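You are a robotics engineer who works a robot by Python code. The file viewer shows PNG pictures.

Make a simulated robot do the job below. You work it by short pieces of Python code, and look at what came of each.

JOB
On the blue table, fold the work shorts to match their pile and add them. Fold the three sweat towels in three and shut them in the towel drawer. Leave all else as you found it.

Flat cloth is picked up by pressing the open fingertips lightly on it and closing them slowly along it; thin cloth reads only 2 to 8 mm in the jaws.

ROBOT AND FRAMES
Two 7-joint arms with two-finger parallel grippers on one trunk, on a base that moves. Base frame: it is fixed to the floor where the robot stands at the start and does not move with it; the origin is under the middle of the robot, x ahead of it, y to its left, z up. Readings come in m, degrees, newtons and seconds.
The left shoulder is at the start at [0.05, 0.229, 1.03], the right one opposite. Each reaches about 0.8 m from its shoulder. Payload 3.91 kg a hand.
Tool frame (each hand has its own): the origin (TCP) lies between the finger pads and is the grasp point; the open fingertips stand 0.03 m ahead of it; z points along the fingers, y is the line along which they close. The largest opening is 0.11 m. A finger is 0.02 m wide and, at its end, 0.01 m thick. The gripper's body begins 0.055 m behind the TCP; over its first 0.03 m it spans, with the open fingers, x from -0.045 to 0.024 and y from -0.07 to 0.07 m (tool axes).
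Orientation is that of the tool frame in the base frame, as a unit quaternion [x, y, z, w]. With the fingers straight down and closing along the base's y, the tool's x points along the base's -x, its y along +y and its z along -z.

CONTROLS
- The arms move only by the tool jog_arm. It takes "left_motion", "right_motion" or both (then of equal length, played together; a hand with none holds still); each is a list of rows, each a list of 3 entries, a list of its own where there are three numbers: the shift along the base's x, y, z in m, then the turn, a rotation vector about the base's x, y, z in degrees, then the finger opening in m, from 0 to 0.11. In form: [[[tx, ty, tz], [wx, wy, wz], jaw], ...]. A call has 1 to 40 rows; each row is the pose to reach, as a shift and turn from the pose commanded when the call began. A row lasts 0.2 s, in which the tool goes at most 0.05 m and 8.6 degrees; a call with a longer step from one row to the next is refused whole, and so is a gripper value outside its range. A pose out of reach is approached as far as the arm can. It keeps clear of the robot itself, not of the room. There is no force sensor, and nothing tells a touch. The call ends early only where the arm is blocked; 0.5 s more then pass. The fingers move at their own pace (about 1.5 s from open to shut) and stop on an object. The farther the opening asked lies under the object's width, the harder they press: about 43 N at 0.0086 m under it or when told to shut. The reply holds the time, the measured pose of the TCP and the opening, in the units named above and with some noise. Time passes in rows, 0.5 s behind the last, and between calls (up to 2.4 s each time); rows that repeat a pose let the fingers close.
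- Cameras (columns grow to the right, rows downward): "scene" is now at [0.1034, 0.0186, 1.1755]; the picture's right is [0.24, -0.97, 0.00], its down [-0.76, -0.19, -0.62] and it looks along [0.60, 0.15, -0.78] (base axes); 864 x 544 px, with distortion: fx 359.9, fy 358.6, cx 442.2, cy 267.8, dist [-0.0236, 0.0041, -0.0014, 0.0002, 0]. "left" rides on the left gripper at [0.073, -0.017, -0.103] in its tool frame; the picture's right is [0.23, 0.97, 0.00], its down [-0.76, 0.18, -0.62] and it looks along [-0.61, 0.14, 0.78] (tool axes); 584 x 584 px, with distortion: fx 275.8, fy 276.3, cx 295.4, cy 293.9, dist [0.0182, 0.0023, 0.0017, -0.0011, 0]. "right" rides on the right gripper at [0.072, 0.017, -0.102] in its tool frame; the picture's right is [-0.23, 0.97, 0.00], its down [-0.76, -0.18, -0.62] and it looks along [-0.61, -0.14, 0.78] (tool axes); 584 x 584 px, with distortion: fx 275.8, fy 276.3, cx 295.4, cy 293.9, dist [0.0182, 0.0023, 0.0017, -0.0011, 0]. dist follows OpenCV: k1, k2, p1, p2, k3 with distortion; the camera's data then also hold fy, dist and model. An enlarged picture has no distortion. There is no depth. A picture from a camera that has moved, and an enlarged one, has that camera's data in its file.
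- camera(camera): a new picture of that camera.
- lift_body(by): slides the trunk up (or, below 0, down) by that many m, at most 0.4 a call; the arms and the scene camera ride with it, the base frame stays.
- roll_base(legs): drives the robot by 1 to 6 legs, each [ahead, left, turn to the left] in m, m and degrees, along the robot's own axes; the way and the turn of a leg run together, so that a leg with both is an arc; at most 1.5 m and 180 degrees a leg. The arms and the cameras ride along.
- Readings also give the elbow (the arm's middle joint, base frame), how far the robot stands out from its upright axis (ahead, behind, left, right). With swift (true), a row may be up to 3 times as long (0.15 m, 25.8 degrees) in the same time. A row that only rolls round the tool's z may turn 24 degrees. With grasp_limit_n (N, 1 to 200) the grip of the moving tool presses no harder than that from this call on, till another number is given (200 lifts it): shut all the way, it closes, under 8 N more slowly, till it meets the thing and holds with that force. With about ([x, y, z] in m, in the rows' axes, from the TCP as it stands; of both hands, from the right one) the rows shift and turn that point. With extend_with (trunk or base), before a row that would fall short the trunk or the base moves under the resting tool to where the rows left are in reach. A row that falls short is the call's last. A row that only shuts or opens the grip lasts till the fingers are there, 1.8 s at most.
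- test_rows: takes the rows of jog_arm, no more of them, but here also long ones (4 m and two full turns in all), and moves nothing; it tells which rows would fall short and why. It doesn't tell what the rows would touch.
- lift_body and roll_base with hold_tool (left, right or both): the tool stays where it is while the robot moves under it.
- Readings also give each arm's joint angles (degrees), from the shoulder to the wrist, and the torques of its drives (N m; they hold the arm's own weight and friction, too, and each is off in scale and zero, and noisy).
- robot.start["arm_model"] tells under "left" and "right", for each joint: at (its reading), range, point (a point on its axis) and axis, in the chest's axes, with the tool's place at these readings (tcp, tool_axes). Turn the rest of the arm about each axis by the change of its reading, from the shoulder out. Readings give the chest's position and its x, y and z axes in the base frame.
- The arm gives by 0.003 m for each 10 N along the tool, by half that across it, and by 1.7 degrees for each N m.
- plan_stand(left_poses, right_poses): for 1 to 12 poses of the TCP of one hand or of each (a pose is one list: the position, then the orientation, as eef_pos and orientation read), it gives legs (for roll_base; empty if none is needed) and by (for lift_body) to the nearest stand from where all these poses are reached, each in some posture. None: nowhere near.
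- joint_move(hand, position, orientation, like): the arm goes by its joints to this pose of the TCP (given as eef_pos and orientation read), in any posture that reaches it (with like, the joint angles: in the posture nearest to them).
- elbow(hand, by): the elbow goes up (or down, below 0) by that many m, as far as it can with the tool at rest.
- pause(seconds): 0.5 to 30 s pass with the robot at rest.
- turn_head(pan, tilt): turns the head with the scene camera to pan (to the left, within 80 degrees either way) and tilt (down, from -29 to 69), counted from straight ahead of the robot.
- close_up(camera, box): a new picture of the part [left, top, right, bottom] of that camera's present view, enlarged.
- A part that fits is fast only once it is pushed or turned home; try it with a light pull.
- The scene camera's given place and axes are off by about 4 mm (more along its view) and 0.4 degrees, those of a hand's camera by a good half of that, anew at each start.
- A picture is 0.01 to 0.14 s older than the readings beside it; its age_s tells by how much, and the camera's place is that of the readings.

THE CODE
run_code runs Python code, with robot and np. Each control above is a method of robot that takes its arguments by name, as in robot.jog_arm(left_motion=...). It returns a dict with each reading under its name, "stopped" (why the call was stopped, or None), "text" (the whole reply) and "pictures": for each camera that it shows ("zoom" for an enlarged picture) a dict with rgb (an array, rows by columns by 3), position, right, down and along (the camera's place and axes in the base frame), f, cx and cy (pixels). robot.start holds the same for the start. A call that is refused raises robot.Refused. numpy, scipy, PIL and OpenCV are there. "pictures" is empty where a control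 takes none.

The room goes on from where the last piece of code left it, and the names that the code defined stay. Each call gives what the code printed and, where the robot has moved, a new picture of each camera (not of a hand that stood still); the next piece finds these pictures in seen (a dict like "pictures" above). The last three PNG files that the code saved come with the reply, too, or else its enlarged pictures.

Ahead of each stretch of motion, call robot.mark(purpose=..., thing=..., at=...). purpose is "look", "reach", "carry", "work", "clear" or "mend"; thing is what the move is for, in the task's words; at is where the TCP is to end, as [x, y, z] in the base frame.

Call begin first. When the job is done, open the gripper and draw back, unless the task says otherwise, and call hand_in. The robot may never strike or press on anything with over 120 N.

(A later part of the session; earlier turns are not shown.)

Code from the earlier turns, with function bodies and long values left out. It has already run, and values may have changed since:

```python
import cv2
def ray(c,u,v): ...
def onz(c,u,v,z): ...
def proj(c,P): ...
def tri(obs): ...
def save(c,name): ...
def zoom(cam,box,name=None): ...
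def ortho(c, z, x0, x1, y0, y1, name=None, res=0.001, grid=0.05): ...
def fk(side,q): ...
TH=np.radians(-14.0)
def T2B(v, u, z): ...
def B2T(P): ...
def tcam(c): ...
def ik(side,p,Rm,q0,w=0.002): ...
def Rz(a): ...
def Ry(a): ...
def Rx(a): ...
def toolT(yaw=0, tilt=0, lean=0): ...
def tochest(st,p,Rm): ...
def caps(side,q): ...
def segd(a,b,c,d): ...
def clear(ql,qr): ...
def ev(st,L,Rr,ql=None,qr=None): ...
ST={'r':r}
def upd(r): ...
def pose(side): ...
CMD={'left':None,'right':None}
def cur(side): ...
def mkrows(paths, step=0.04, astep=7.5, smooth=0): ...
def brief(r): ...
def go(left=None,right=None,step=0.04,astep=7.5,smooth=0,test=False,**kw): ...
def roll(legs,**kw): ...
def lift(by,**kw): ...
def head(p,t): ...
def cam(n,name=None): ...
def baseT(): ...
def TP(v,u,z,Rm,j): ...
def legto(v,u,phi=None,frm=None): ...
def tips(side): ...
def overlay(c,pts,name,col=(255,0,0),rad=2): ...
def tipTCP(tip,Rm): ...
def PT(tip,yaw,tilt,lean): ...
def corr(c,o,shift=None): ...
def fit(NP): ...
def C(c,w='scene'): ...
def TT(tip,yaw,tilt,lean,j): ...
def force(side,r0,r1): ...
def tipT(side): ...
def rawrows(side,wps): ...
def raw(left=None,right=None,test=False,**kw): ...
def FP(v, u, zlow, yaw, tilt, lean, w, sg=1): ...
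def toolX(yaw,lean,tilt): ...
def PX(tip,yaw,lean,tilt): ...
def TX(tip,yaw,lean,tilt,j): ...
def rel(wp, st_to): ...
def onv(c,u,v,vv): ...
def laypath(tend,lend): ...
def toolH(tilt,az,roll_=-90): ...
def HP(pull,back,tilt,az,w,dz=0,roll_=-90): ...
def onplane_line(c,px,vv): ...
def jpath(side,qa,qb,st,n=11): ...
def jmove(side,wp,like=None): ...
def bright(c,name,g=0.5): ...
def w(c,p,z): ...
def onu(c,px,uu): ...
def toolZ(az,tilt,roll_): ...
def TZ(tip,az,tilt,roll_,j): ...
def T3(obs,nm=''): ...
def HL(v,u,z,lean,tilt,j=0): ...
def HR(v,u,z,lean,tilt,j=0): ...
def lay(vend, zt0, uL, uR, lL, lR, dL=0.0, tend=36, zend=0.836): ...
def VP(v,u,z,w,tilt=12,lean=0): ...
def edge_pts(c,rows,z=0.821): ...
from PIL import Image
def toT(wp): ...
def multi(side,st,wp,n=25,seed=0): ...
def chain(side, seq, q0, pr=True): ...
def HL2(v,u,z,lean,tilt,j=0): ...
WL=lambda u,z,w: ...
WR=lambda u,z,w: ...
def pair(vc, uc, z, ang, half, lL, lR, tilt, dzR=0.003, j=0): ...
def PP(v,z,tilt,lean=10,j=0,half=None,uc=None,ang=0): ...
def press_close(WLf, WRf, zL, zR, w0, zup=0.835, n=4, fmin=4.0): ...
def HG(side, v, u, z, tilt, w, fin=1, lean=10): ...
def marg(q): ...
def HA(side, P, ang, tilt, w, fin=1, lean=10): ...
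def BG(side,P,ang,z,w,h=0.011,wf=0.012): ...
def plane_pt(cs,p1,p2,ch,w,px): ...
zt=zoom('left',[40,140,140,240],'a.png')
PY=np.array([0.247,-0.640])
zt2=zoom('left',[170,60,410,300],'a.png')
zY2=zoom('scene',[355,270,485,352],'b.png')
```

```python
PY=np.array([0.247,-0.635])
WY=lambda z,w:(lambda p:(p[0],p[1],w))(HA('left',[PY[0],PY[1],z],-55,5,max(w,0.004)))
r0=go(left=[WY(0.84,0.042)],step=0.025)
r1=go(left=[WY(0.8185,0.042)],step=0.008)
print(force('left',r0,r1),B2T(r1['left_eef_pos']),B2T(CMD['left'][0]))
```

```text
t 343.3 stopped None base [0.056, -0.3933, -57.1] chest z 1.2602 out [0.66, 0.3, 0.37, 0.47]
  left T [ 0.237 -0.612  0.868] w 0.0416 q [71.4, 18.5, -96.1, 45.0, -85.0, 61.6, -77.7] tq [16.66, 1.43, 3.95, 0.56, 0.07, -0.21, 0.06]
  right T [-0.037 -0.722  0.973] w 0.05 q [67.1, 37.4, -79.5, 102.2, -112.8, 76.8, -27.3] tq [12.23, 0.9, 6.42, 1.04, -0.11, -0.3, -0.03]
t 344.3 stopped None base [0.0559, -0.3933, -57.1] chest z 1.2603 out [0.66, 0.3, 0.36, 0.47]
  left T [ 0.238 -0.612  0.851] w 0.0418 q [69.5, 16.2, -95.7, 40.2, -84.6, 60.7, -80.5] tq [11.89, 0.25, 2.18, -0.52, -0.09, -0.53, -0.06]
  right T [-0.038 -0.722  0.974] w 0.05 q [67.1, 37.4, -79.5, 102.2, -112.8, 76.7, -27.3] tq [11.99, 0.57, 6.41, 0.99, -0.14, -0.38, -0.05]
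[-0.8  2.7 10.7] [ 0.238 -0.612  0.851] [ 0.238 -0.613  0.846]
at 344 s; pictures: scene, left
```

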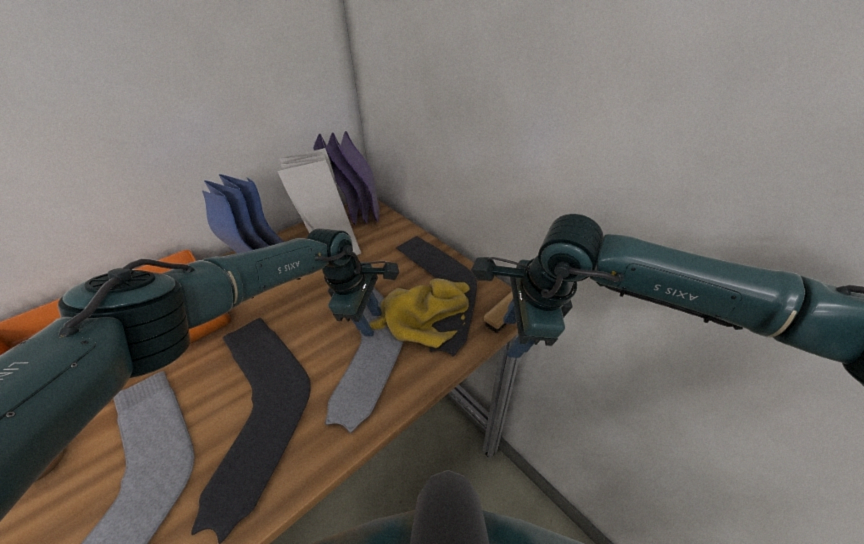

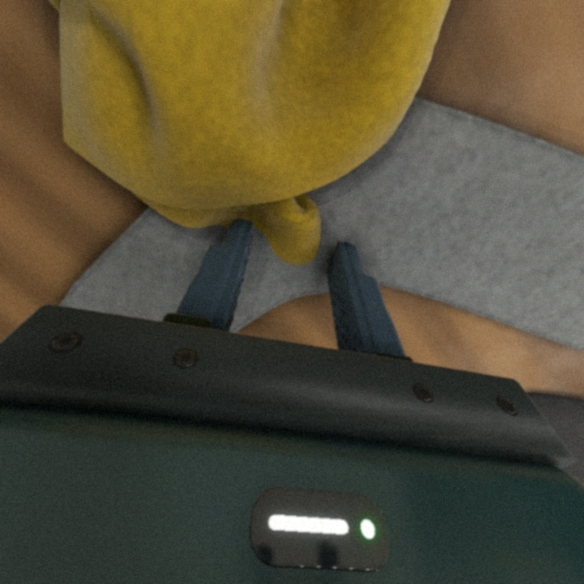

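```python
r=raw(left=[WY(z,w) for z,w in((0.820,0.035),(0.8195,0.028),(0.819,0.021),(0.8185,0.014),(0.818,0.007),(0.818,0),(0.818,0))])
if r['left_grip_width']>0.001:
    robot.mark(purpose='carry',thing='yellow sweat towel to the blue table',at=[float(x) for x in T2B(0.25,0.80,1.33)])
    r=go(left=[HA('left',[0.245,-0.635,0.85],-55,6,0),HA('left',[0.21,-0.66,0.98],-52,15,0),HA('left',[0.17,-0.645,1.16],-48,28,0),HA('left',[0.13,-0.60,1.32],-43,35,0)],step=[0.015,0.03,0.035,0.035],smooth=1)
```

```text
t 345.8 stopped None base [0.056, -0.3933, -57.1] chest z 1.2601 out [0.68, 0.3, 0.31, 0.47]
  left T [ 0.249 -0.629  0.851] w 0.0076 q [68.9, 8.2, -93.5, 24.3, -82.0, 62.8, -89.6] tq [13.43, 0.34, 1.9, 0.09, 0.0, -0.27, 0.03]
  right T [-0.037 -0.722  0.973] w 0.05 q [67.1, 37.4, -79.5, 102.2, -112.8, 76.8, -27.3] tq [12.3, 0.62, 6.4, 0.98, -0.04, -0.34, -0.02]
t 349.7 stopped None base [0.0559, -0.3933, -57.1] chest z 1.2611 out [0.52, 0.3, 0.45, 0.47]
  left T [ 0.119 -0.583  1.344] w 0.0042 q [120.5, 35.3, -84.1, 99.9, -88.6, 85.1, -26.1] tq [12.25, -0.61, 5.89, -3.01, -0.47, -0.42, 0.02]
  right T [-0.037 -0.722  0.973] w 0.05 q [67.0, 37.4, -79.6, 102.1, -112.9, 76.7, -27.3] tq [12.49, 0.5, 6.43, 1.36, -0.08, -0.32, 0.0]
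at 350 s; pictures: scene, left
```

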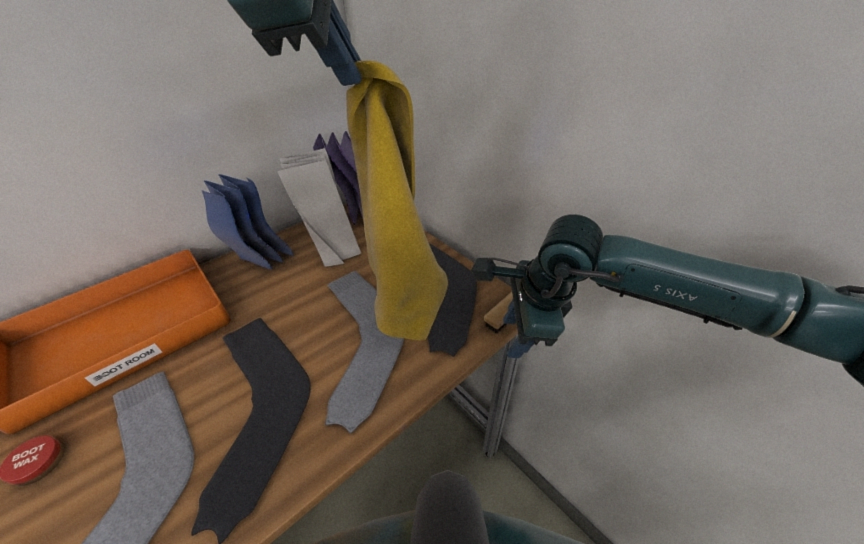

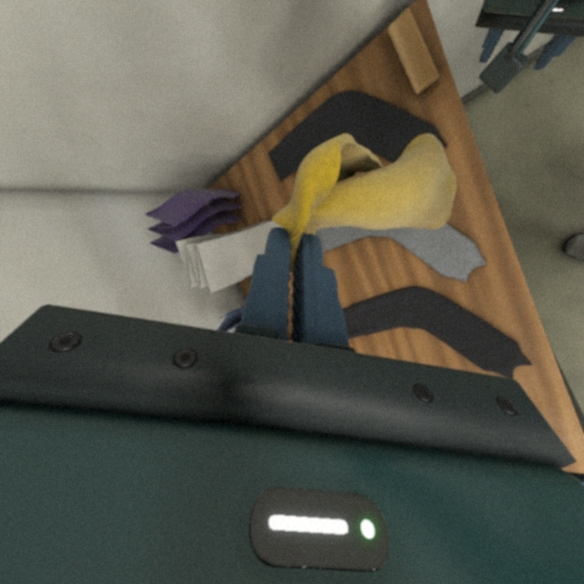

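```python
z=zoom('scene',[300,40,480,200],'a.png');z=zoom('scene',[320,190,500,350],'b.png');z=zoom('left',[250,100,470,280],'c.png')
c=seen['scene'];print(tipT('left'))
T3([(c,'scene',(425,339)),(seen['left'],'left',(432,135))],'low')
```

```text
[ 0.128 -0.598  1.32 ]
low [ 0.093 -0.677  0.871] [0.028 0.028]
at 353 s; pictures: a.png, b.png, c.png
```

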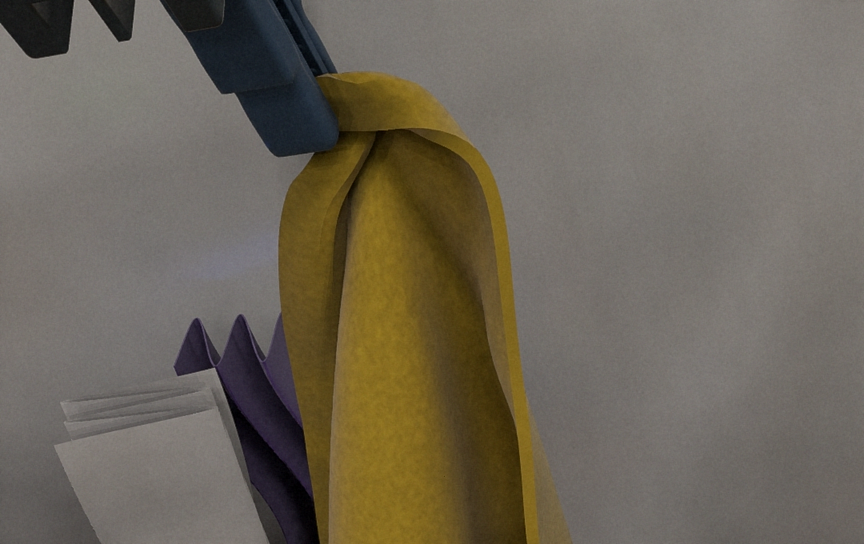

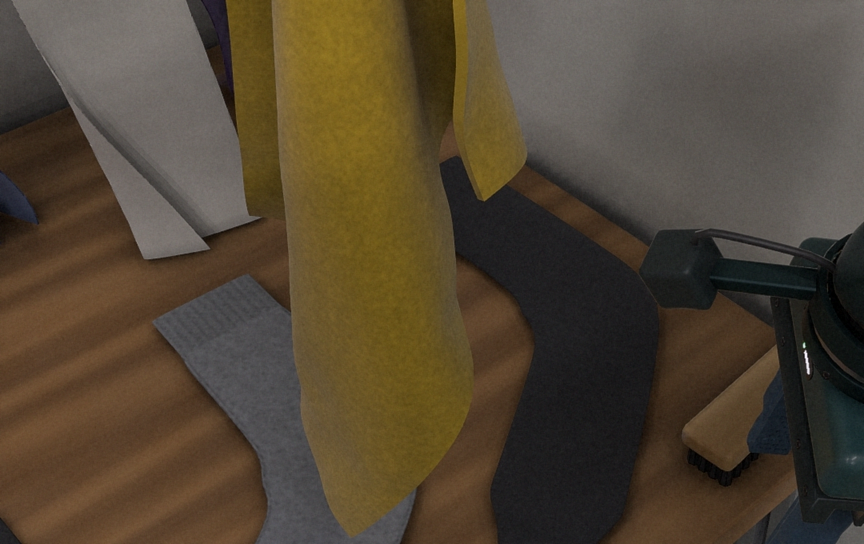

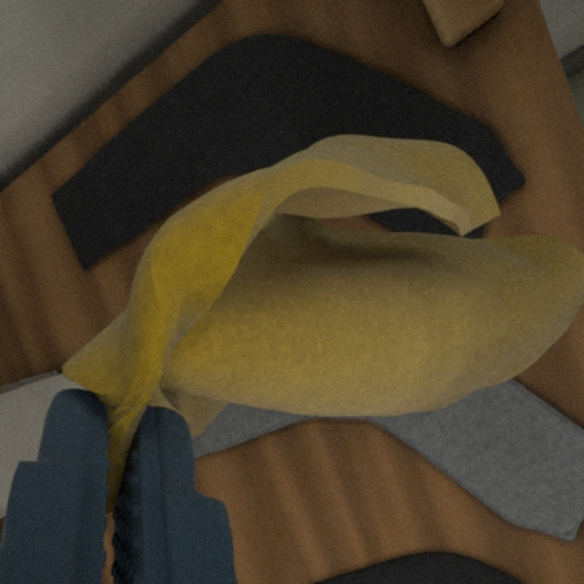

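```python
b1=(-0.665,-0.05,0);b2=(-0.665,0.62,0)
r=roll([legto(*b1),legto(*b2,frm=b1),legto(-0.36,0.78,0,frm=b2)])
print(baseT(),tipT('left'),tipT('right'))
```

```text
t 366.3 stopped None base [0.2887, 0.6807, -14.7] chest z 1.2611 out [0.52, 0.3, 0.46, 0.47]
  left T [0.149 0.871 1.343] w 0.004 q [120.4, 35.4, -84.1, 100.1, -88.8, 84.9, -25.8] tq [11.58, -0.04, 5.9, -3.15, -0.37, -0.52, 0.11]
  right T [0.128 0.663 0.973] w 0.05 q [67.0, 37.4, -79.6, 102.1, -112.9, 76.7, -27.3] tq [12.02, 0.59, 6.24, 0.93, -0.03, -0.28, 0.02]
[-0.344  0.781 -0.7  ] [0.166 0.866 1.318] [0.133 0.668 0.944]
at 366 s; pictures: scene, right, left
```

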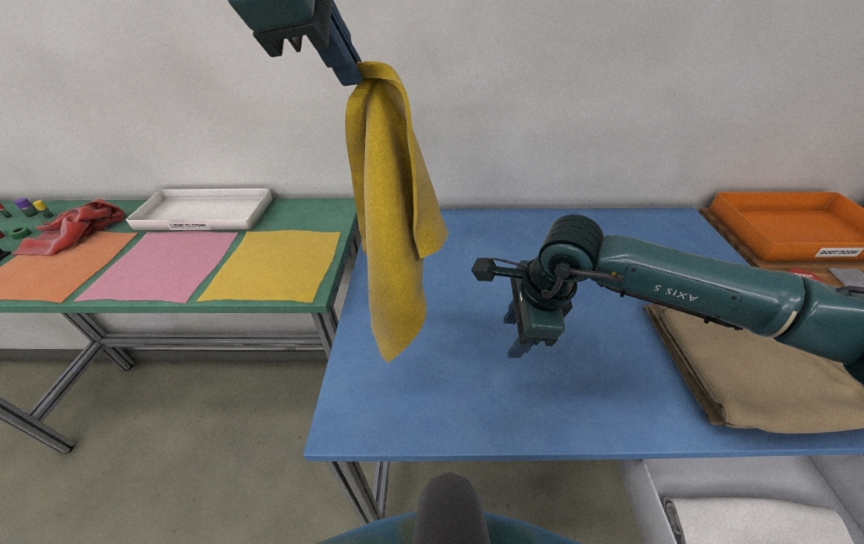

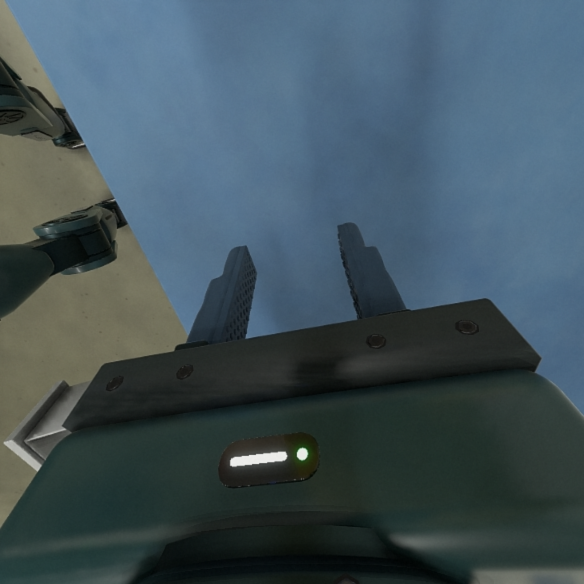

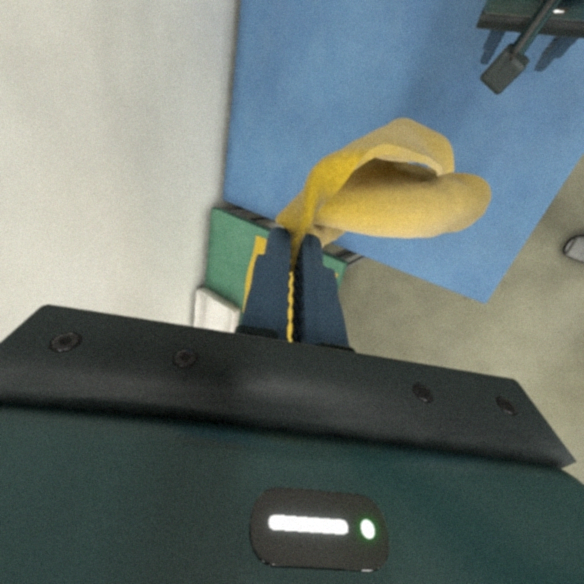

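```python
za=zoom('scene',[335,180,495,290],'a.png');zb=zoom('left',[340,100,500,260],'b.png')
c=cam('scene');cl=cam('left')
Image.fromarray(np.hstack([cv2.resize(c['rgb'][40:380,320:480],None,fx=2.5,fy=2.5)])).save('c.png')
```

```text
at 370 s; pictures: a.png, b.png, c.png
```

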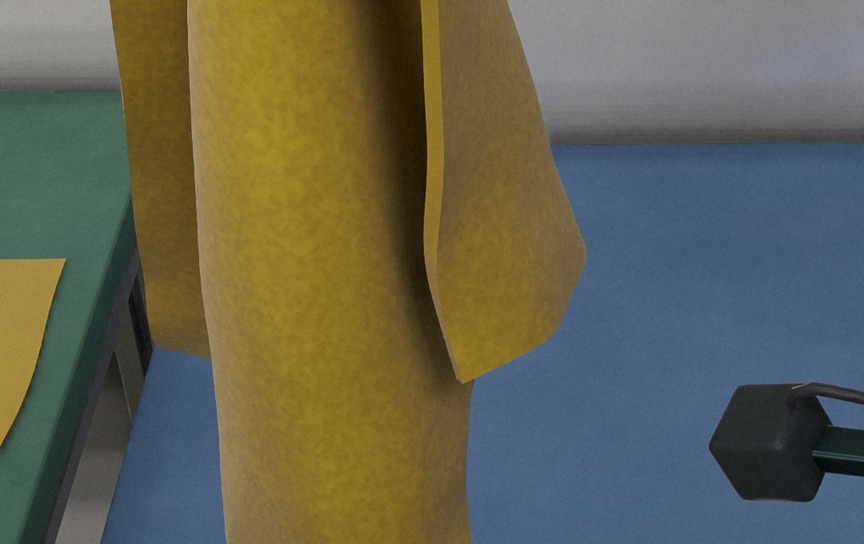

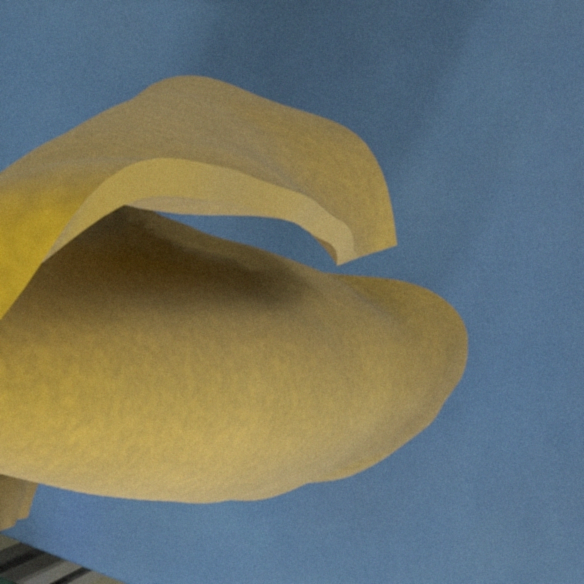

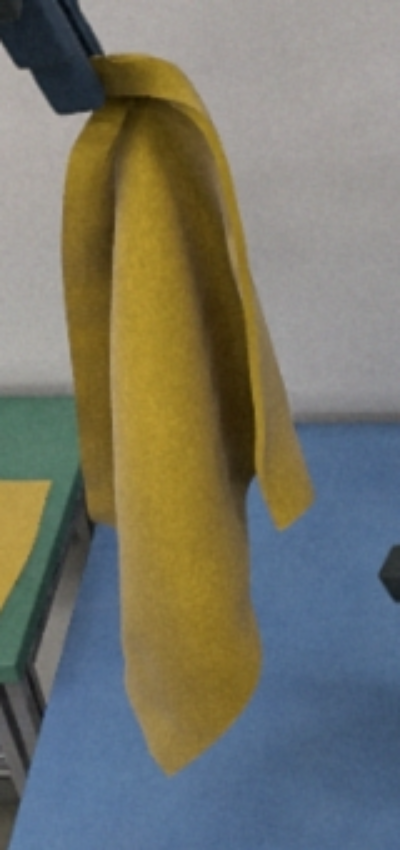

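```python
T3([(za,'scene',(462,381)),(zb,'left',(397,246))],'corner')
T3([(za,'scene',(430,255)),(zb,'left',(340,263))],'edge above')
T3([(za,'scene',(586,252)),(zb,'left',(190,76))],'fold right')
T3([(za,'scene',(555,333)),(zb,'left',(350,128))],'bottom edge')
def ymask(im):
    h=cv2.cvtColor(im,cv2.COLOR_RGB2HSV);return (h[...,0]>15)&(h[...,0]<35)&(h[...,1]>90)
ims=[]
for i in range(4):
    p=robot.camera(camera='left');c1=p['pictures']['left'];ims.append(cv2.resize(c1['rgb'][90:270,270:510],None,fx=2,fy=2));print(p.get('t'))
Image.fromarray(np.vstack([np.hstack(ims[:2]),np.hstack(ims[2:])])).save('a.png')
```

```text
corner [0.134 0.806 1.111] [0. 0.]
edge above [0.14  0.813 1.146] [0.001 0.001]
fold right [0.206 0.774 1.099] [0.002 0.002]
bottom edge [0.157 0.782 1.108] [0.001 0.001]
None
None
None
None
at 372 s; pictures: a.png
```

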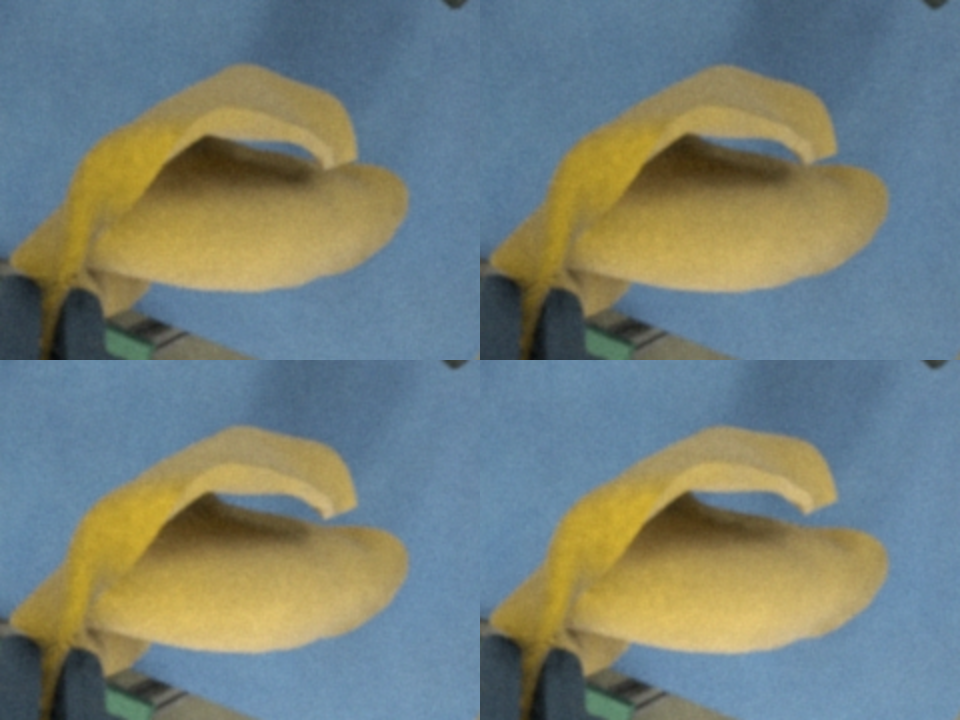

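```python
zb=zoom('left',[270,80,510,320]);t=tcam(C(zb,'left'));print(t['position'],tcam(C(za))['position'])
ortho(t,1.11,0.08,0.28,0.75,0.93,'a.png',res=0.0003,grid=0.02)
st=tuple(baseT())+(ST['r']['chest position'][2],)
for tipp,az,tl in(([0.16,0.79,1.11],-15,70),([0.21,0.72,1.11],10,70),([0.22,0.72,1.11],30,70),([0.22,0.75,1.11],50,70),([0.22,0.75,1.11],30,50)):
    o=multi('right',st,TZ(tipp,az,tl,180,0.03),n=14);print(tipp,az,tl,[(m,q) for m,q,e in o[:1]],[(m,q) for m,q,e in o if q[5]>0][:1])
print(ST['r']['right_joint angles'])
```

```text
[0.1   0.82  1.438] [-0.222  0.782  1.411]
[0.16, 0.79, 1.11] -15 70 [(13, array([  35.,   -7.,  -59.,  107.,  -41., -102., -125.]))] [(11, array([ 103.,   -3., -115.,  107., -142.,  104.,  127.]))]
[0.21, 0.72, 1.11] 10 70 [(24, array([  50.,   29.,  -62.,  120.,   -1.,  -76., -118.]))] [(1, array([ 127.,    8., -146.,  120., -163.,   63.,  144.]))]
[0.22, 0.72, 1.11] 30 70 [(27, array([  61.,   44.,  -70.,  117.,   18.,  -46., -123.]))] [(7, array([  33.,   26.,  -35.,  117., -157.,   57.,   21.]))]
[0.22, 0.75, 1.11] 50 70 [(37, array([  42.,   33.,  -42.,  107., -124.,   44.,   -1.]))] [(37, array([  42.,   33.,  -42.,  107., -124.,   44.,   -1.]))]
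[0.22, 0.75, 1.11] 30 50 [(35, array([  95.,   35.,  -98.,  109., -129.,   51.,   60.]))] [(35, array([  95.,   35.,  -98.,  109., -129.,   51.,   60.]))]
[67.0, 37.4, -79.6, 102.1, -112.9, 76.7, -27.3]
at 374 s; pictures: a.png
```

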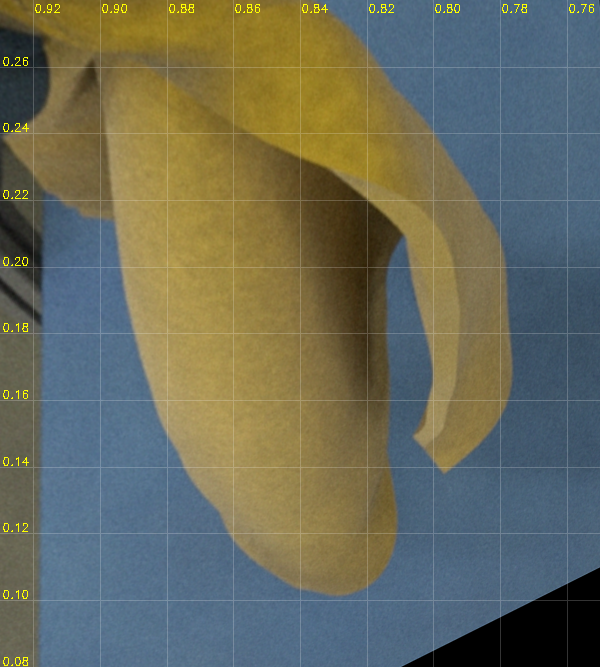

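```python
g=tipT('left');p,Rm=pose('left');RT=Rz(-np.degrees(TH))@Rm
g2=np.array([0.20,0.83,g[2]]);A=40
R2=Rz(A)@RT;Lg=TP(*tipTCP(g2,R2),R2,0)
cg=g2+Rz(A)@(np.array([0.163,0.786,1.12])-g);print(cg)
az=A-3;tl=58;d=toolZ(az,tl,180)[:,2]
Rg=TZ(cg-0.085*d,az,tl,180,0.04)
a=chain('left',[(st,Lg)],ST['r']['left_joint angles']);b=chain('right',[(st,Rg),(st,TZ(cg,az,tl,180,0.04))],ST['r']['right_joint angles']);print(clear(a[0],b[0]),clear(a[0],b[1]))
Rm1=TZ([0.12,0.66,1.06],65,35,180,0.045)
Rh=Rz(A/2)@RT;Lm=TP(*tipTCP((g+g2)/2,Rh),Rh,0)
t=go([Lm,Lg],[Rm1,Rg],step=0.025,astep=5,test=True)
if 'every row' in t['text']:
    robot.mark(purpose='reach',thing='yellow sweat towel: second corner',at=[float(x) for x in TZ(cg,az,tl,180,0.04)[0]])
    r=go([Lm,Lg],[Rm1,Rg],step=0.025,astep=5,smooth=1)
```

```text
[0.249 0.767 1.12 ]
left [124.  12. -93.  79. -94.  99.  10.] e 0.0 0.0 margin 16 elbow [0.3  0.27 0.17]
right [  59.   38.  -49.  119. -132.   68.   30.] e 0.0 0.0 margin 25 elbow [ 0.28 -0.41 -0.12]
right [  59.   28.  -55.  103. -138.   60.   26.] e 0.0 0.0 margin 26 elbow [ 0.3  -0.36 -0.14]
0.07348185201057333 0.08713020420289522
every row is in reach
t 378.1 stopped None base [0.2891, 0.6808, -14.7] chest z 1.2607 out [0.56, 0.3, 0.34, 0.49]
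  left T [0.183 0.824 1.343] w 0.004 q [124.1, 12.4, -92.8, 79.5, -94.5, 99.5, 9.1] tq [13.04, 2.76, 5.13, -3.19, -0.6, -0.12, 0.15]
  right T [0.169 0.709 1.181] w 0.0401 q [67.3, 41.5, -59.1, 118.5, -129.7, 62.0, 35.1] tq [11.35, 1.46, 6.2, 0.7, -0.48, -0.79, -0.02]
at 378 s; pictures: scene, right, left
```

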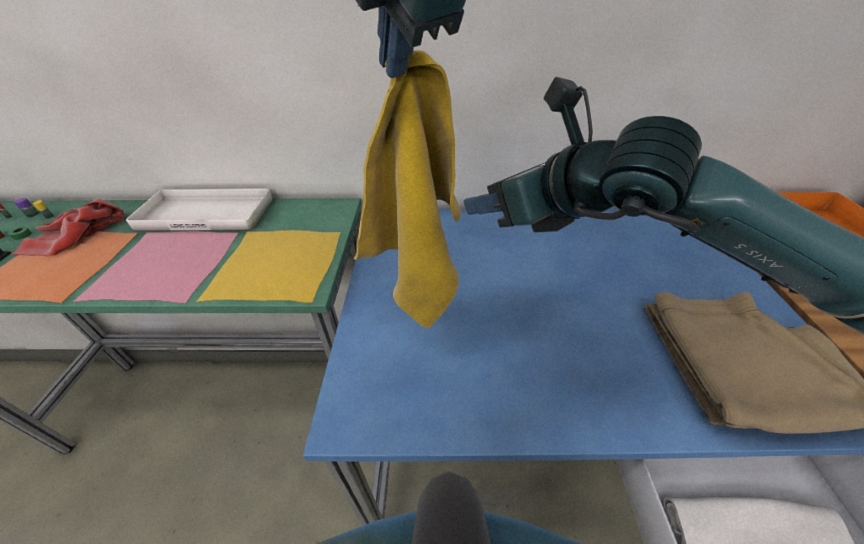

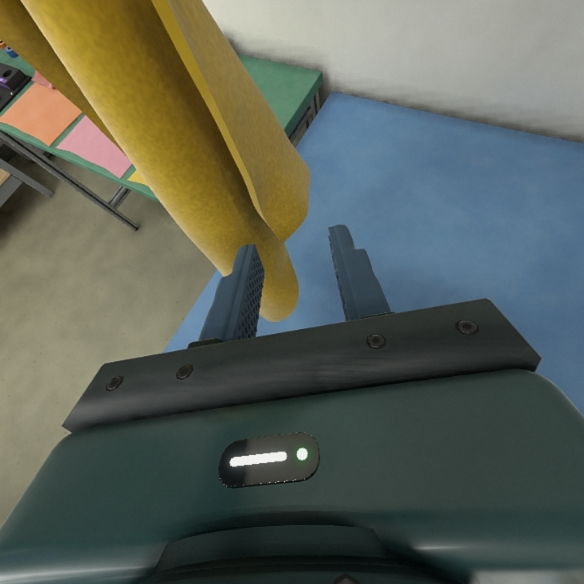

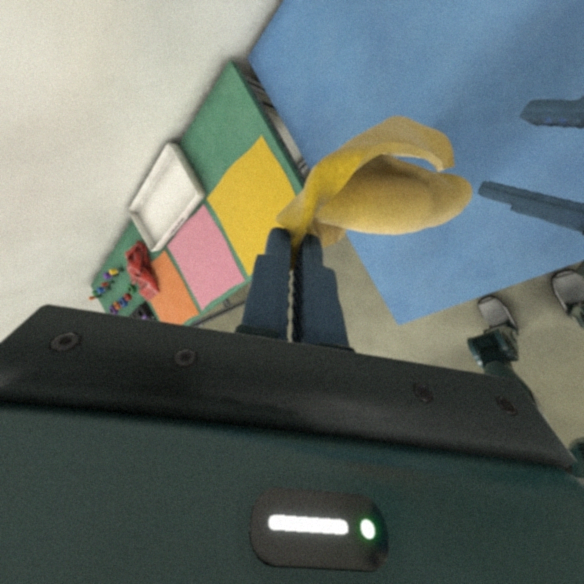

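```python
za=zoom('scene',[400,165,510,240],'a.png');zb=zoom('left',[370,90,584,250],'b.png');zc=zoom('right',[200,130,380,310],'c.png')
```

```text
at 381 s; pictures: a.png, b.png, c.png
```

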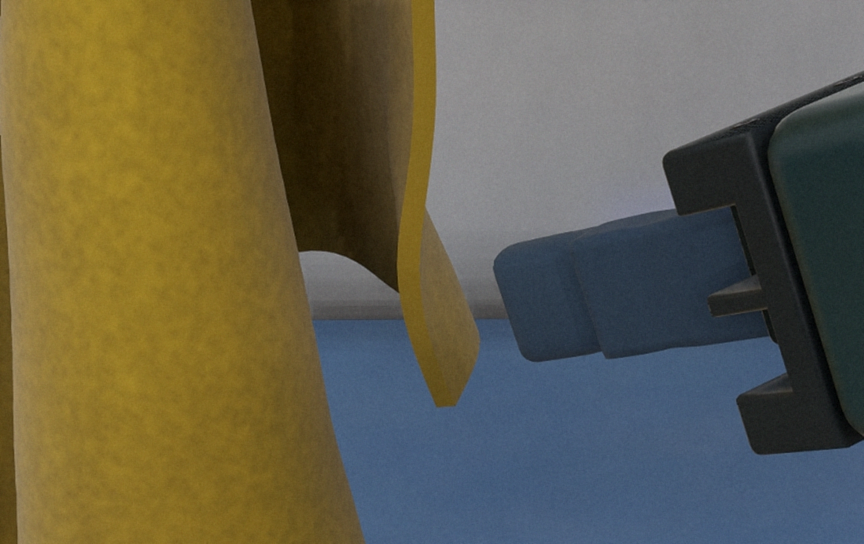

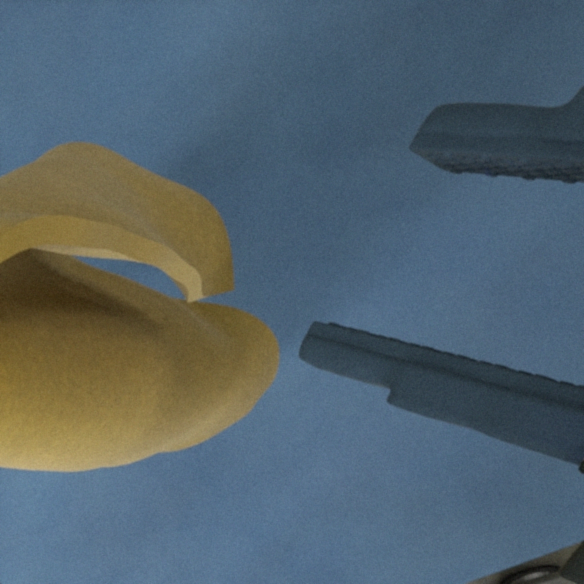

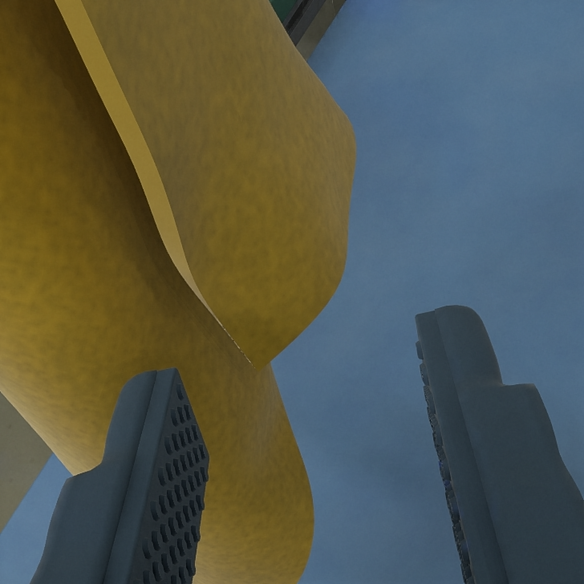

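```python
P1=T3([(za,'scene',(450,406)),(zb,'left',(233,290)),(zc,'right',(256,369))],'corner')
P2=T3([(za,'scene',(408,275)),(zb,'left',(190,300)),(zc,'right',(172,255))],'edge above')
P3=T3([(za,'scene',(480,345)),(zb,'left',(215,208)),(zc,'right',(343,275))],'bottom edge')
P4=T3([(zb,'left',(80,143)),(zc,'right',(356,145))],'fold')
def intool(side,P):
    p,Rm=pose(side);return (Rm.T@(T2B(*P)-p)).round(4)
for P in(P1,P2,P3,P4): print(intool('right',P))
ortho(tcam(C(zb,'left')),1.115,0.15,0.32,0.69,0.88,'a.png',res=0.0003,grid=0.02)
```

```text
corner [0.206 0.759 1.117] [0.003 0.002 0.001]
edge above [0.208 0.769 1.15 ] [0.006 0.002 0.004]
bottom edge [0.235 0.752 1.115] [0.004 0.003 0.004]
fold [0.285 0.778 1.1  ] [0. 0.]
[-0.022 -0.018  0.084]
[ 0.009 -0.025  0.074]
[-0.015  0.005  0.101]
[0.003 0.014 0.157]
at 381 s; pictures: a.png
```

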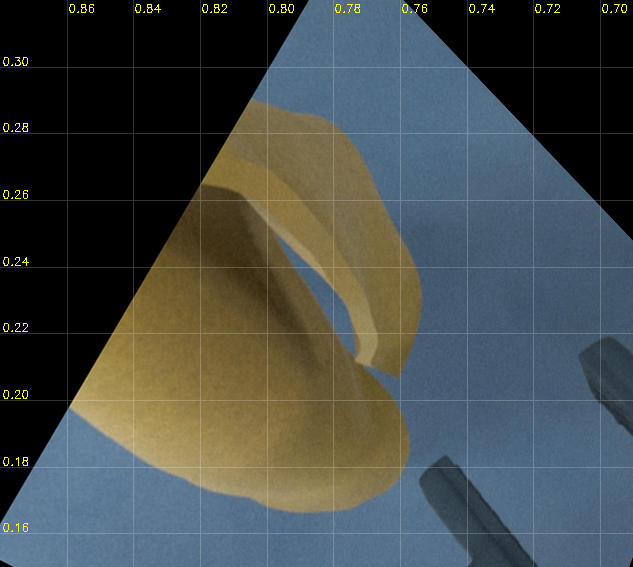

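```python
p,Rm=cur('right')
W=lambda d,w:(p+Rm@np.array(d),Rm,w)
r=raw(right=[W([-0.003,-0.006,0.012],0.046),W([-0.007,-0.011,0.028],0.046),W([-0.008,-0.011,0.045],0.046),W([-0.008,-0.011,0.06],0.046),W([-0.008,-0.011,0.072],0.046)])
z=zoom('right',[200,130,380,310],'a.png');z=zoom('left',[370,90,584,250],'b.png')
```

```text
t 382.6 stopped None base [0.2891, 0.6808, -14.7] chest z 1.2607 out [0.6, 0.3, 0.34, 0.45]
  left T [0.183 0.824 1.343] w 0.004 q [124.1, 12.4, -92.8, 79.5, -94.5, 99.5, 9.1] tq [13.14, 2.46, 4.99, -3.1, -0.63, -0.14, 0.15]
  right T [0.208 0.752 1.136] w 0.0462 q [64.5, 31.9, -63.1, 107.3, -137.3, 57.4, 34.0] tq [12.48, 0.21, 6.33, 1.31, -0.45, -0.81, -0.05]
at 383 s; pictures: scene, right, a.png, b.png
```

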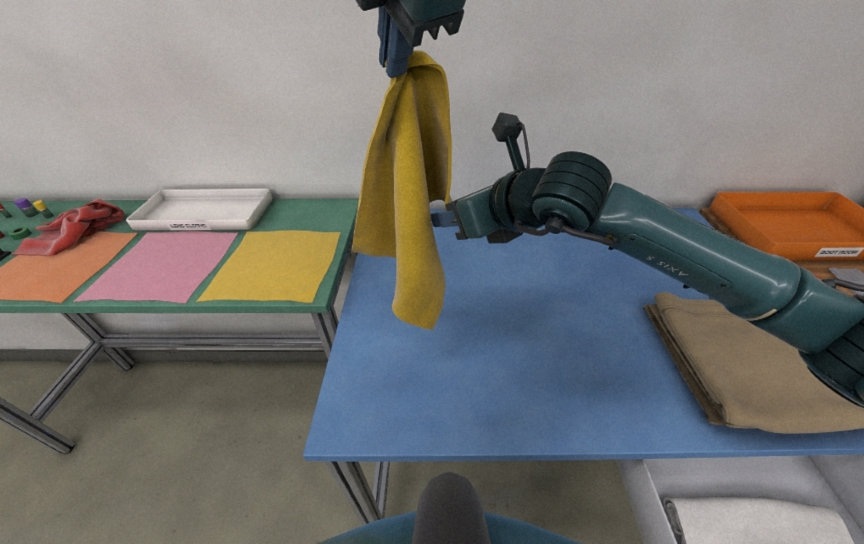

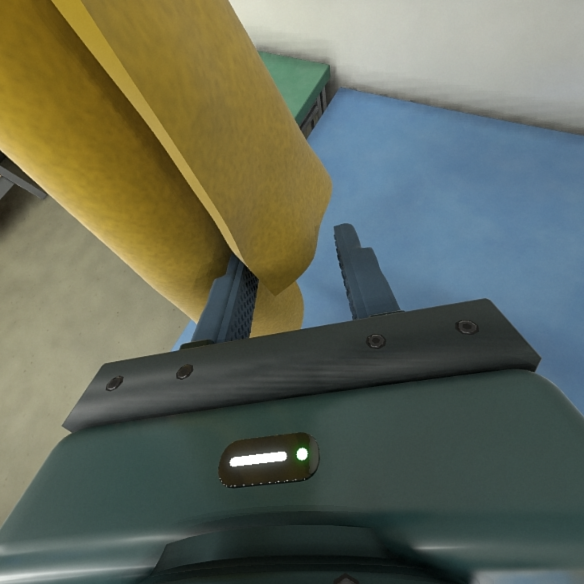

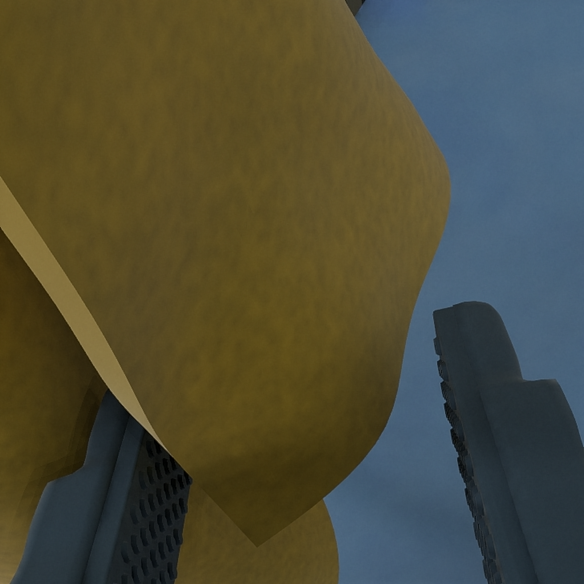

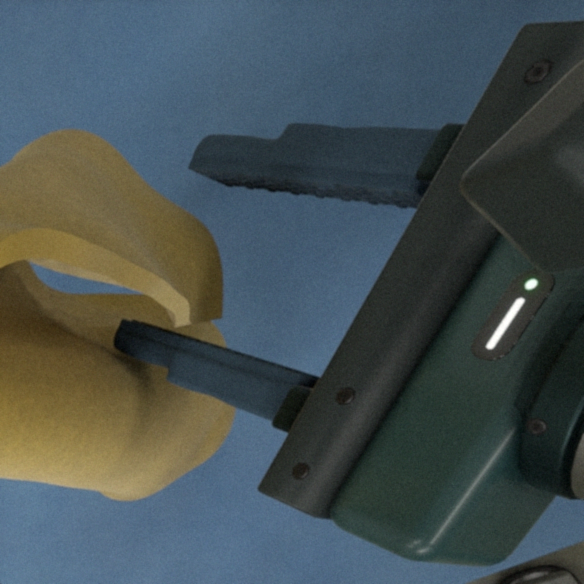

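```python
r=raw(right=[W([-0.008,-0.013,0.072],0.0)])
U0=0.765
if r['right_grip_width']>0.001:
    robot.mark(purpose='work',thing='yellow sweat towel: spread it between the hands',at=[float(x) for x in T2B(0.23,U0-0.105,1.26)])
    Lw=[HA('left',[0.21,0.85,1.295],20,30,0,0),HL(0.23,U0+0.105,1.235,10,25)]
    Rw=[TZ([0.215,0.70,1.16],55,42,180,0),HR(0.23,U0-0.105,1.238,12,25)]
    r=go(Lw,Rw,step=0.025,astep=5.5,smooth=1)
```

```text
t 386.3 stopped None base [0.2891, 0.6808, -14.7] chest z 1.2607 out [0.58, 0.3, 0.34, 0.45]
  left T [0.183 0.824 1.343] w 0.004 q [124.1, 12.4, -92.8, 79.5, -94.5, 99.5, 9.1] tq [13.46, 2.35, 5.09, -3.17, -0.62, -0.1, 0.16]
  right T [0.207 0.753 1.136] w 0.0027 q [64.5, 31.8, -63.1, 107.6, -137.6, 57.6, 34.3] tq [12.65, 0.6, 6.56, 1.63, -0.43, -0.75, -0.01]
t 390.0 stopped None base [0.2891, 0.6808, -14.7] chest z 1.2607 out [0.6, 0.3, 0.43, 0.45]
  left T [0.217 0.875 1.263] w 0.0042 q [109.8, 30.6, -87.2, 86.0, -89.3, 81.9, -34.4] tq [14.45, 0.69, 6.19, -1.53, -0.11, -0.31, -0.04]
  right T [0.216 0.654 1.265] w 0.0027 q [96.2, 30.9, -66.8, 85.7, -99.1, 92.1, -40.0] tq [14.06, 0.07, 6.41, -1.18, -0.18, -0.5, -0.1]
at 390 s; pictures: scene, right, left
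```

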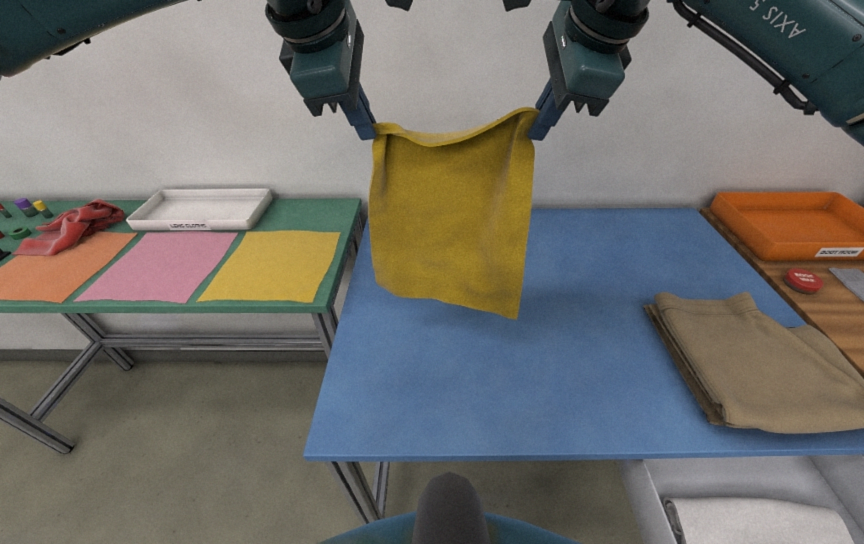

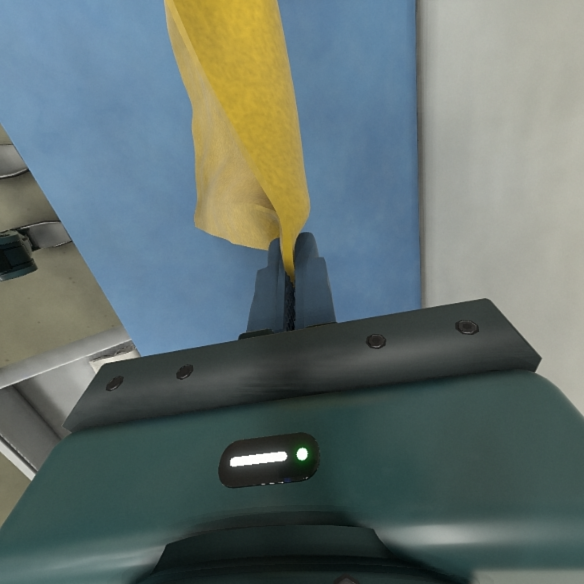

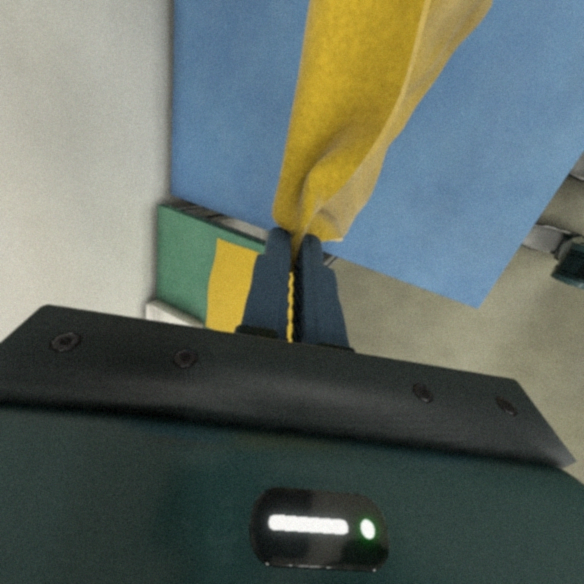

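```python
za=zoom('scene',[340,80,570,225],'a.png');zb=zoom('scene',[340,200,570,345],'b.png');c=cam('scene');cl=cam('left');cr=cam('right')
Image.fromarray(np.hstack([cl['rgb'],cr['rgb']])).save('c.png')
```

```text
at 392 s; pictures: a.png, b.png, c.png
```

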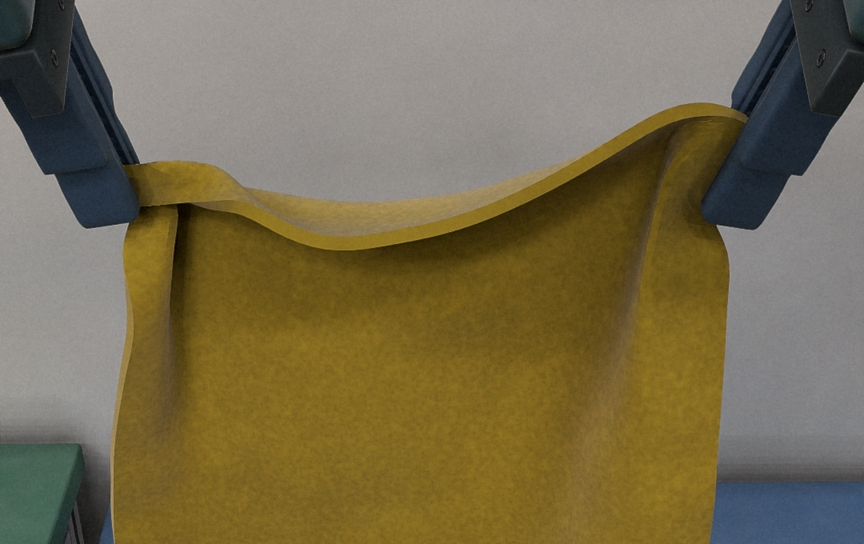

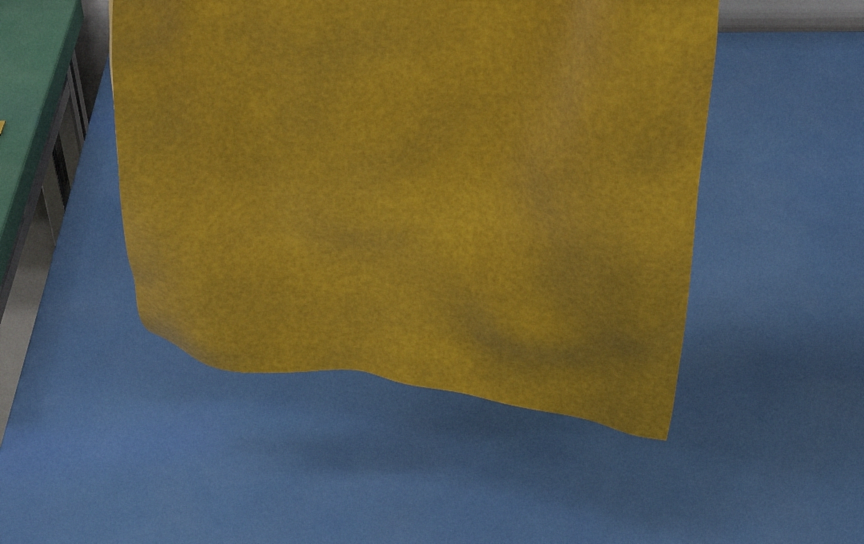

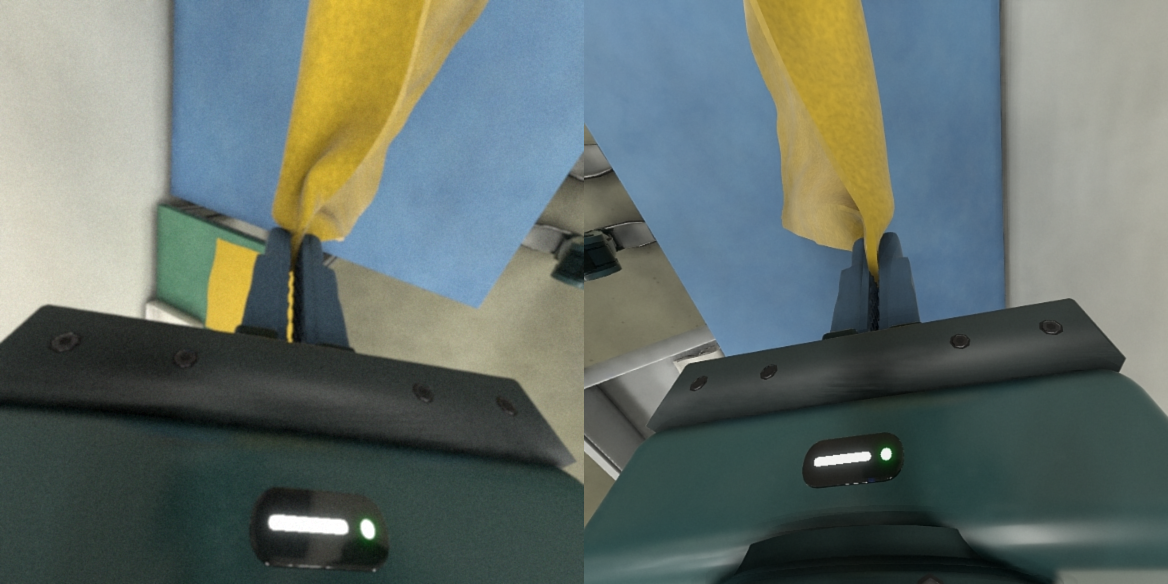

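```python
T3([(zb,'scene',(667,439)),(cr,'right',(199,228))],'br')
T3([(zb,'scene',(142,322)),(cl,'left',(344,239))],'bl')
for px in((667,439),(142,322),(230,372),(400,380)): print(onv(C(zb),*px,0.23))
edge=[(135,190),(190,197),(240,207),(290,232),(335,244),(400,236),(480,212),(560,172),(620,138),(690,110),(742,116)]
pts=[]
for px in edge:
    o,d=ray(tcam(C(za)),*px)
    best=None
    # depth from the left camera's view of the edge
    pts.append(o+d*(0.215-o[0])/d[0])
pts=np.array(pts);print(pts.round(3),np.linalg.norm(np.diff(pts,axis=0),axis=1).sum())
```

```text
br [0.188 0.645 0.923] [0. 0.]
bl [0.251 0.914 0.946] [0.017 0.017]
[0.23  0.631 0.873]
[0.23  0.892 0.963]
[0.23  0.853 0.927]
[0.23 0.77 0.92]
[[0.215 0.859 1.244]
 [0.215 0.841 1.242]
 [0.215 0.825 1.238]
 [0.215 0.809 1.23 ]
 [0.215 0.794 1.226]
 [0.215 0.772 1.228]
 [0.215 0.745 1.236]
 [0.215 0.72  1.249]
 [0.215 0.702 1.26 ]
 [0.215 0.681 1.268]
 [0.215 0.664 1.266]] 0.2068673466010632
at 392 s; pictures: none, as the robot has not moved
```

```python
HF=0.115
robot.mark(purpose='work',thing='yellow sweat towel: lay flat on the blue table',at=[float(x) for x in T2B(0.03,U0+HF,0.91)])
pp=[PP(0.345,1.232,30)]
r=go([p[0] for p in pp],[p[1] for p in pp],step=0.02)
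r=lift(-0.07)
pts=[(0.345,1.142,30),(0.29,1.122,28),(0.243,1.090,25),(0.068,0.922,20),(0.025,0.885,15)]
pp=[PP(*p) for p in pts]
sp=[0.015,0.02,0.025,0.03,0.025]
t=go([p[0] for p in pp],[p[1] for p in pp],step=sp,smooth=1,test=True)
z=zoom('scene',[330,130,590,300],'a.png')
```

```text
t 394.1 stopped None base [0.289, 0.6808, -14.7] chest z 1.2599 out [0.7, 0.3, 0.37, 0.38]
  left T [0.329 0.885 1.259] w 0.004 q [106.3, 18.5, -88.7, 54.9, -90.9, 74.3, -54.1] tq [16.31, 0.72, 4.74, -0.86, -0.32, -0.64, -0.02]
  right T [0.329 0.645 1.261] w 0.0027 q [98.1, 17.9, -70.0, 53.9, -105.4, 82.2, -58.9] tq [16.49, 0.67, 5.33, 0.26, -0.24, -0.55, -0.05]
t 395.5 stopped None base [0.289, 0.6808, -14.7] chest z 1.1907 out [0.7, 0.3, 0.37, 0.38]
  left T [0.329 0.885 1.19 ] w 0.004 q [106.4, 18.5, -88.9, 54.7, -90.7, 74.3, -54.3] tq [16.01, 1.25, 4.65, -0.84, -0.34, -0.65, -0.02]
  right T [0.328 0.645 1.192] w 0.0027 q [98.4, 18.0, -70.5, 53.9, -104.9, 82.1, -58.8] tq [16.32, 0.93, 4.84, 0.29, -0.29, -0.7, -0.01]
every row is in reach
at 396 s; pictures: scene, right, left, a.png
```

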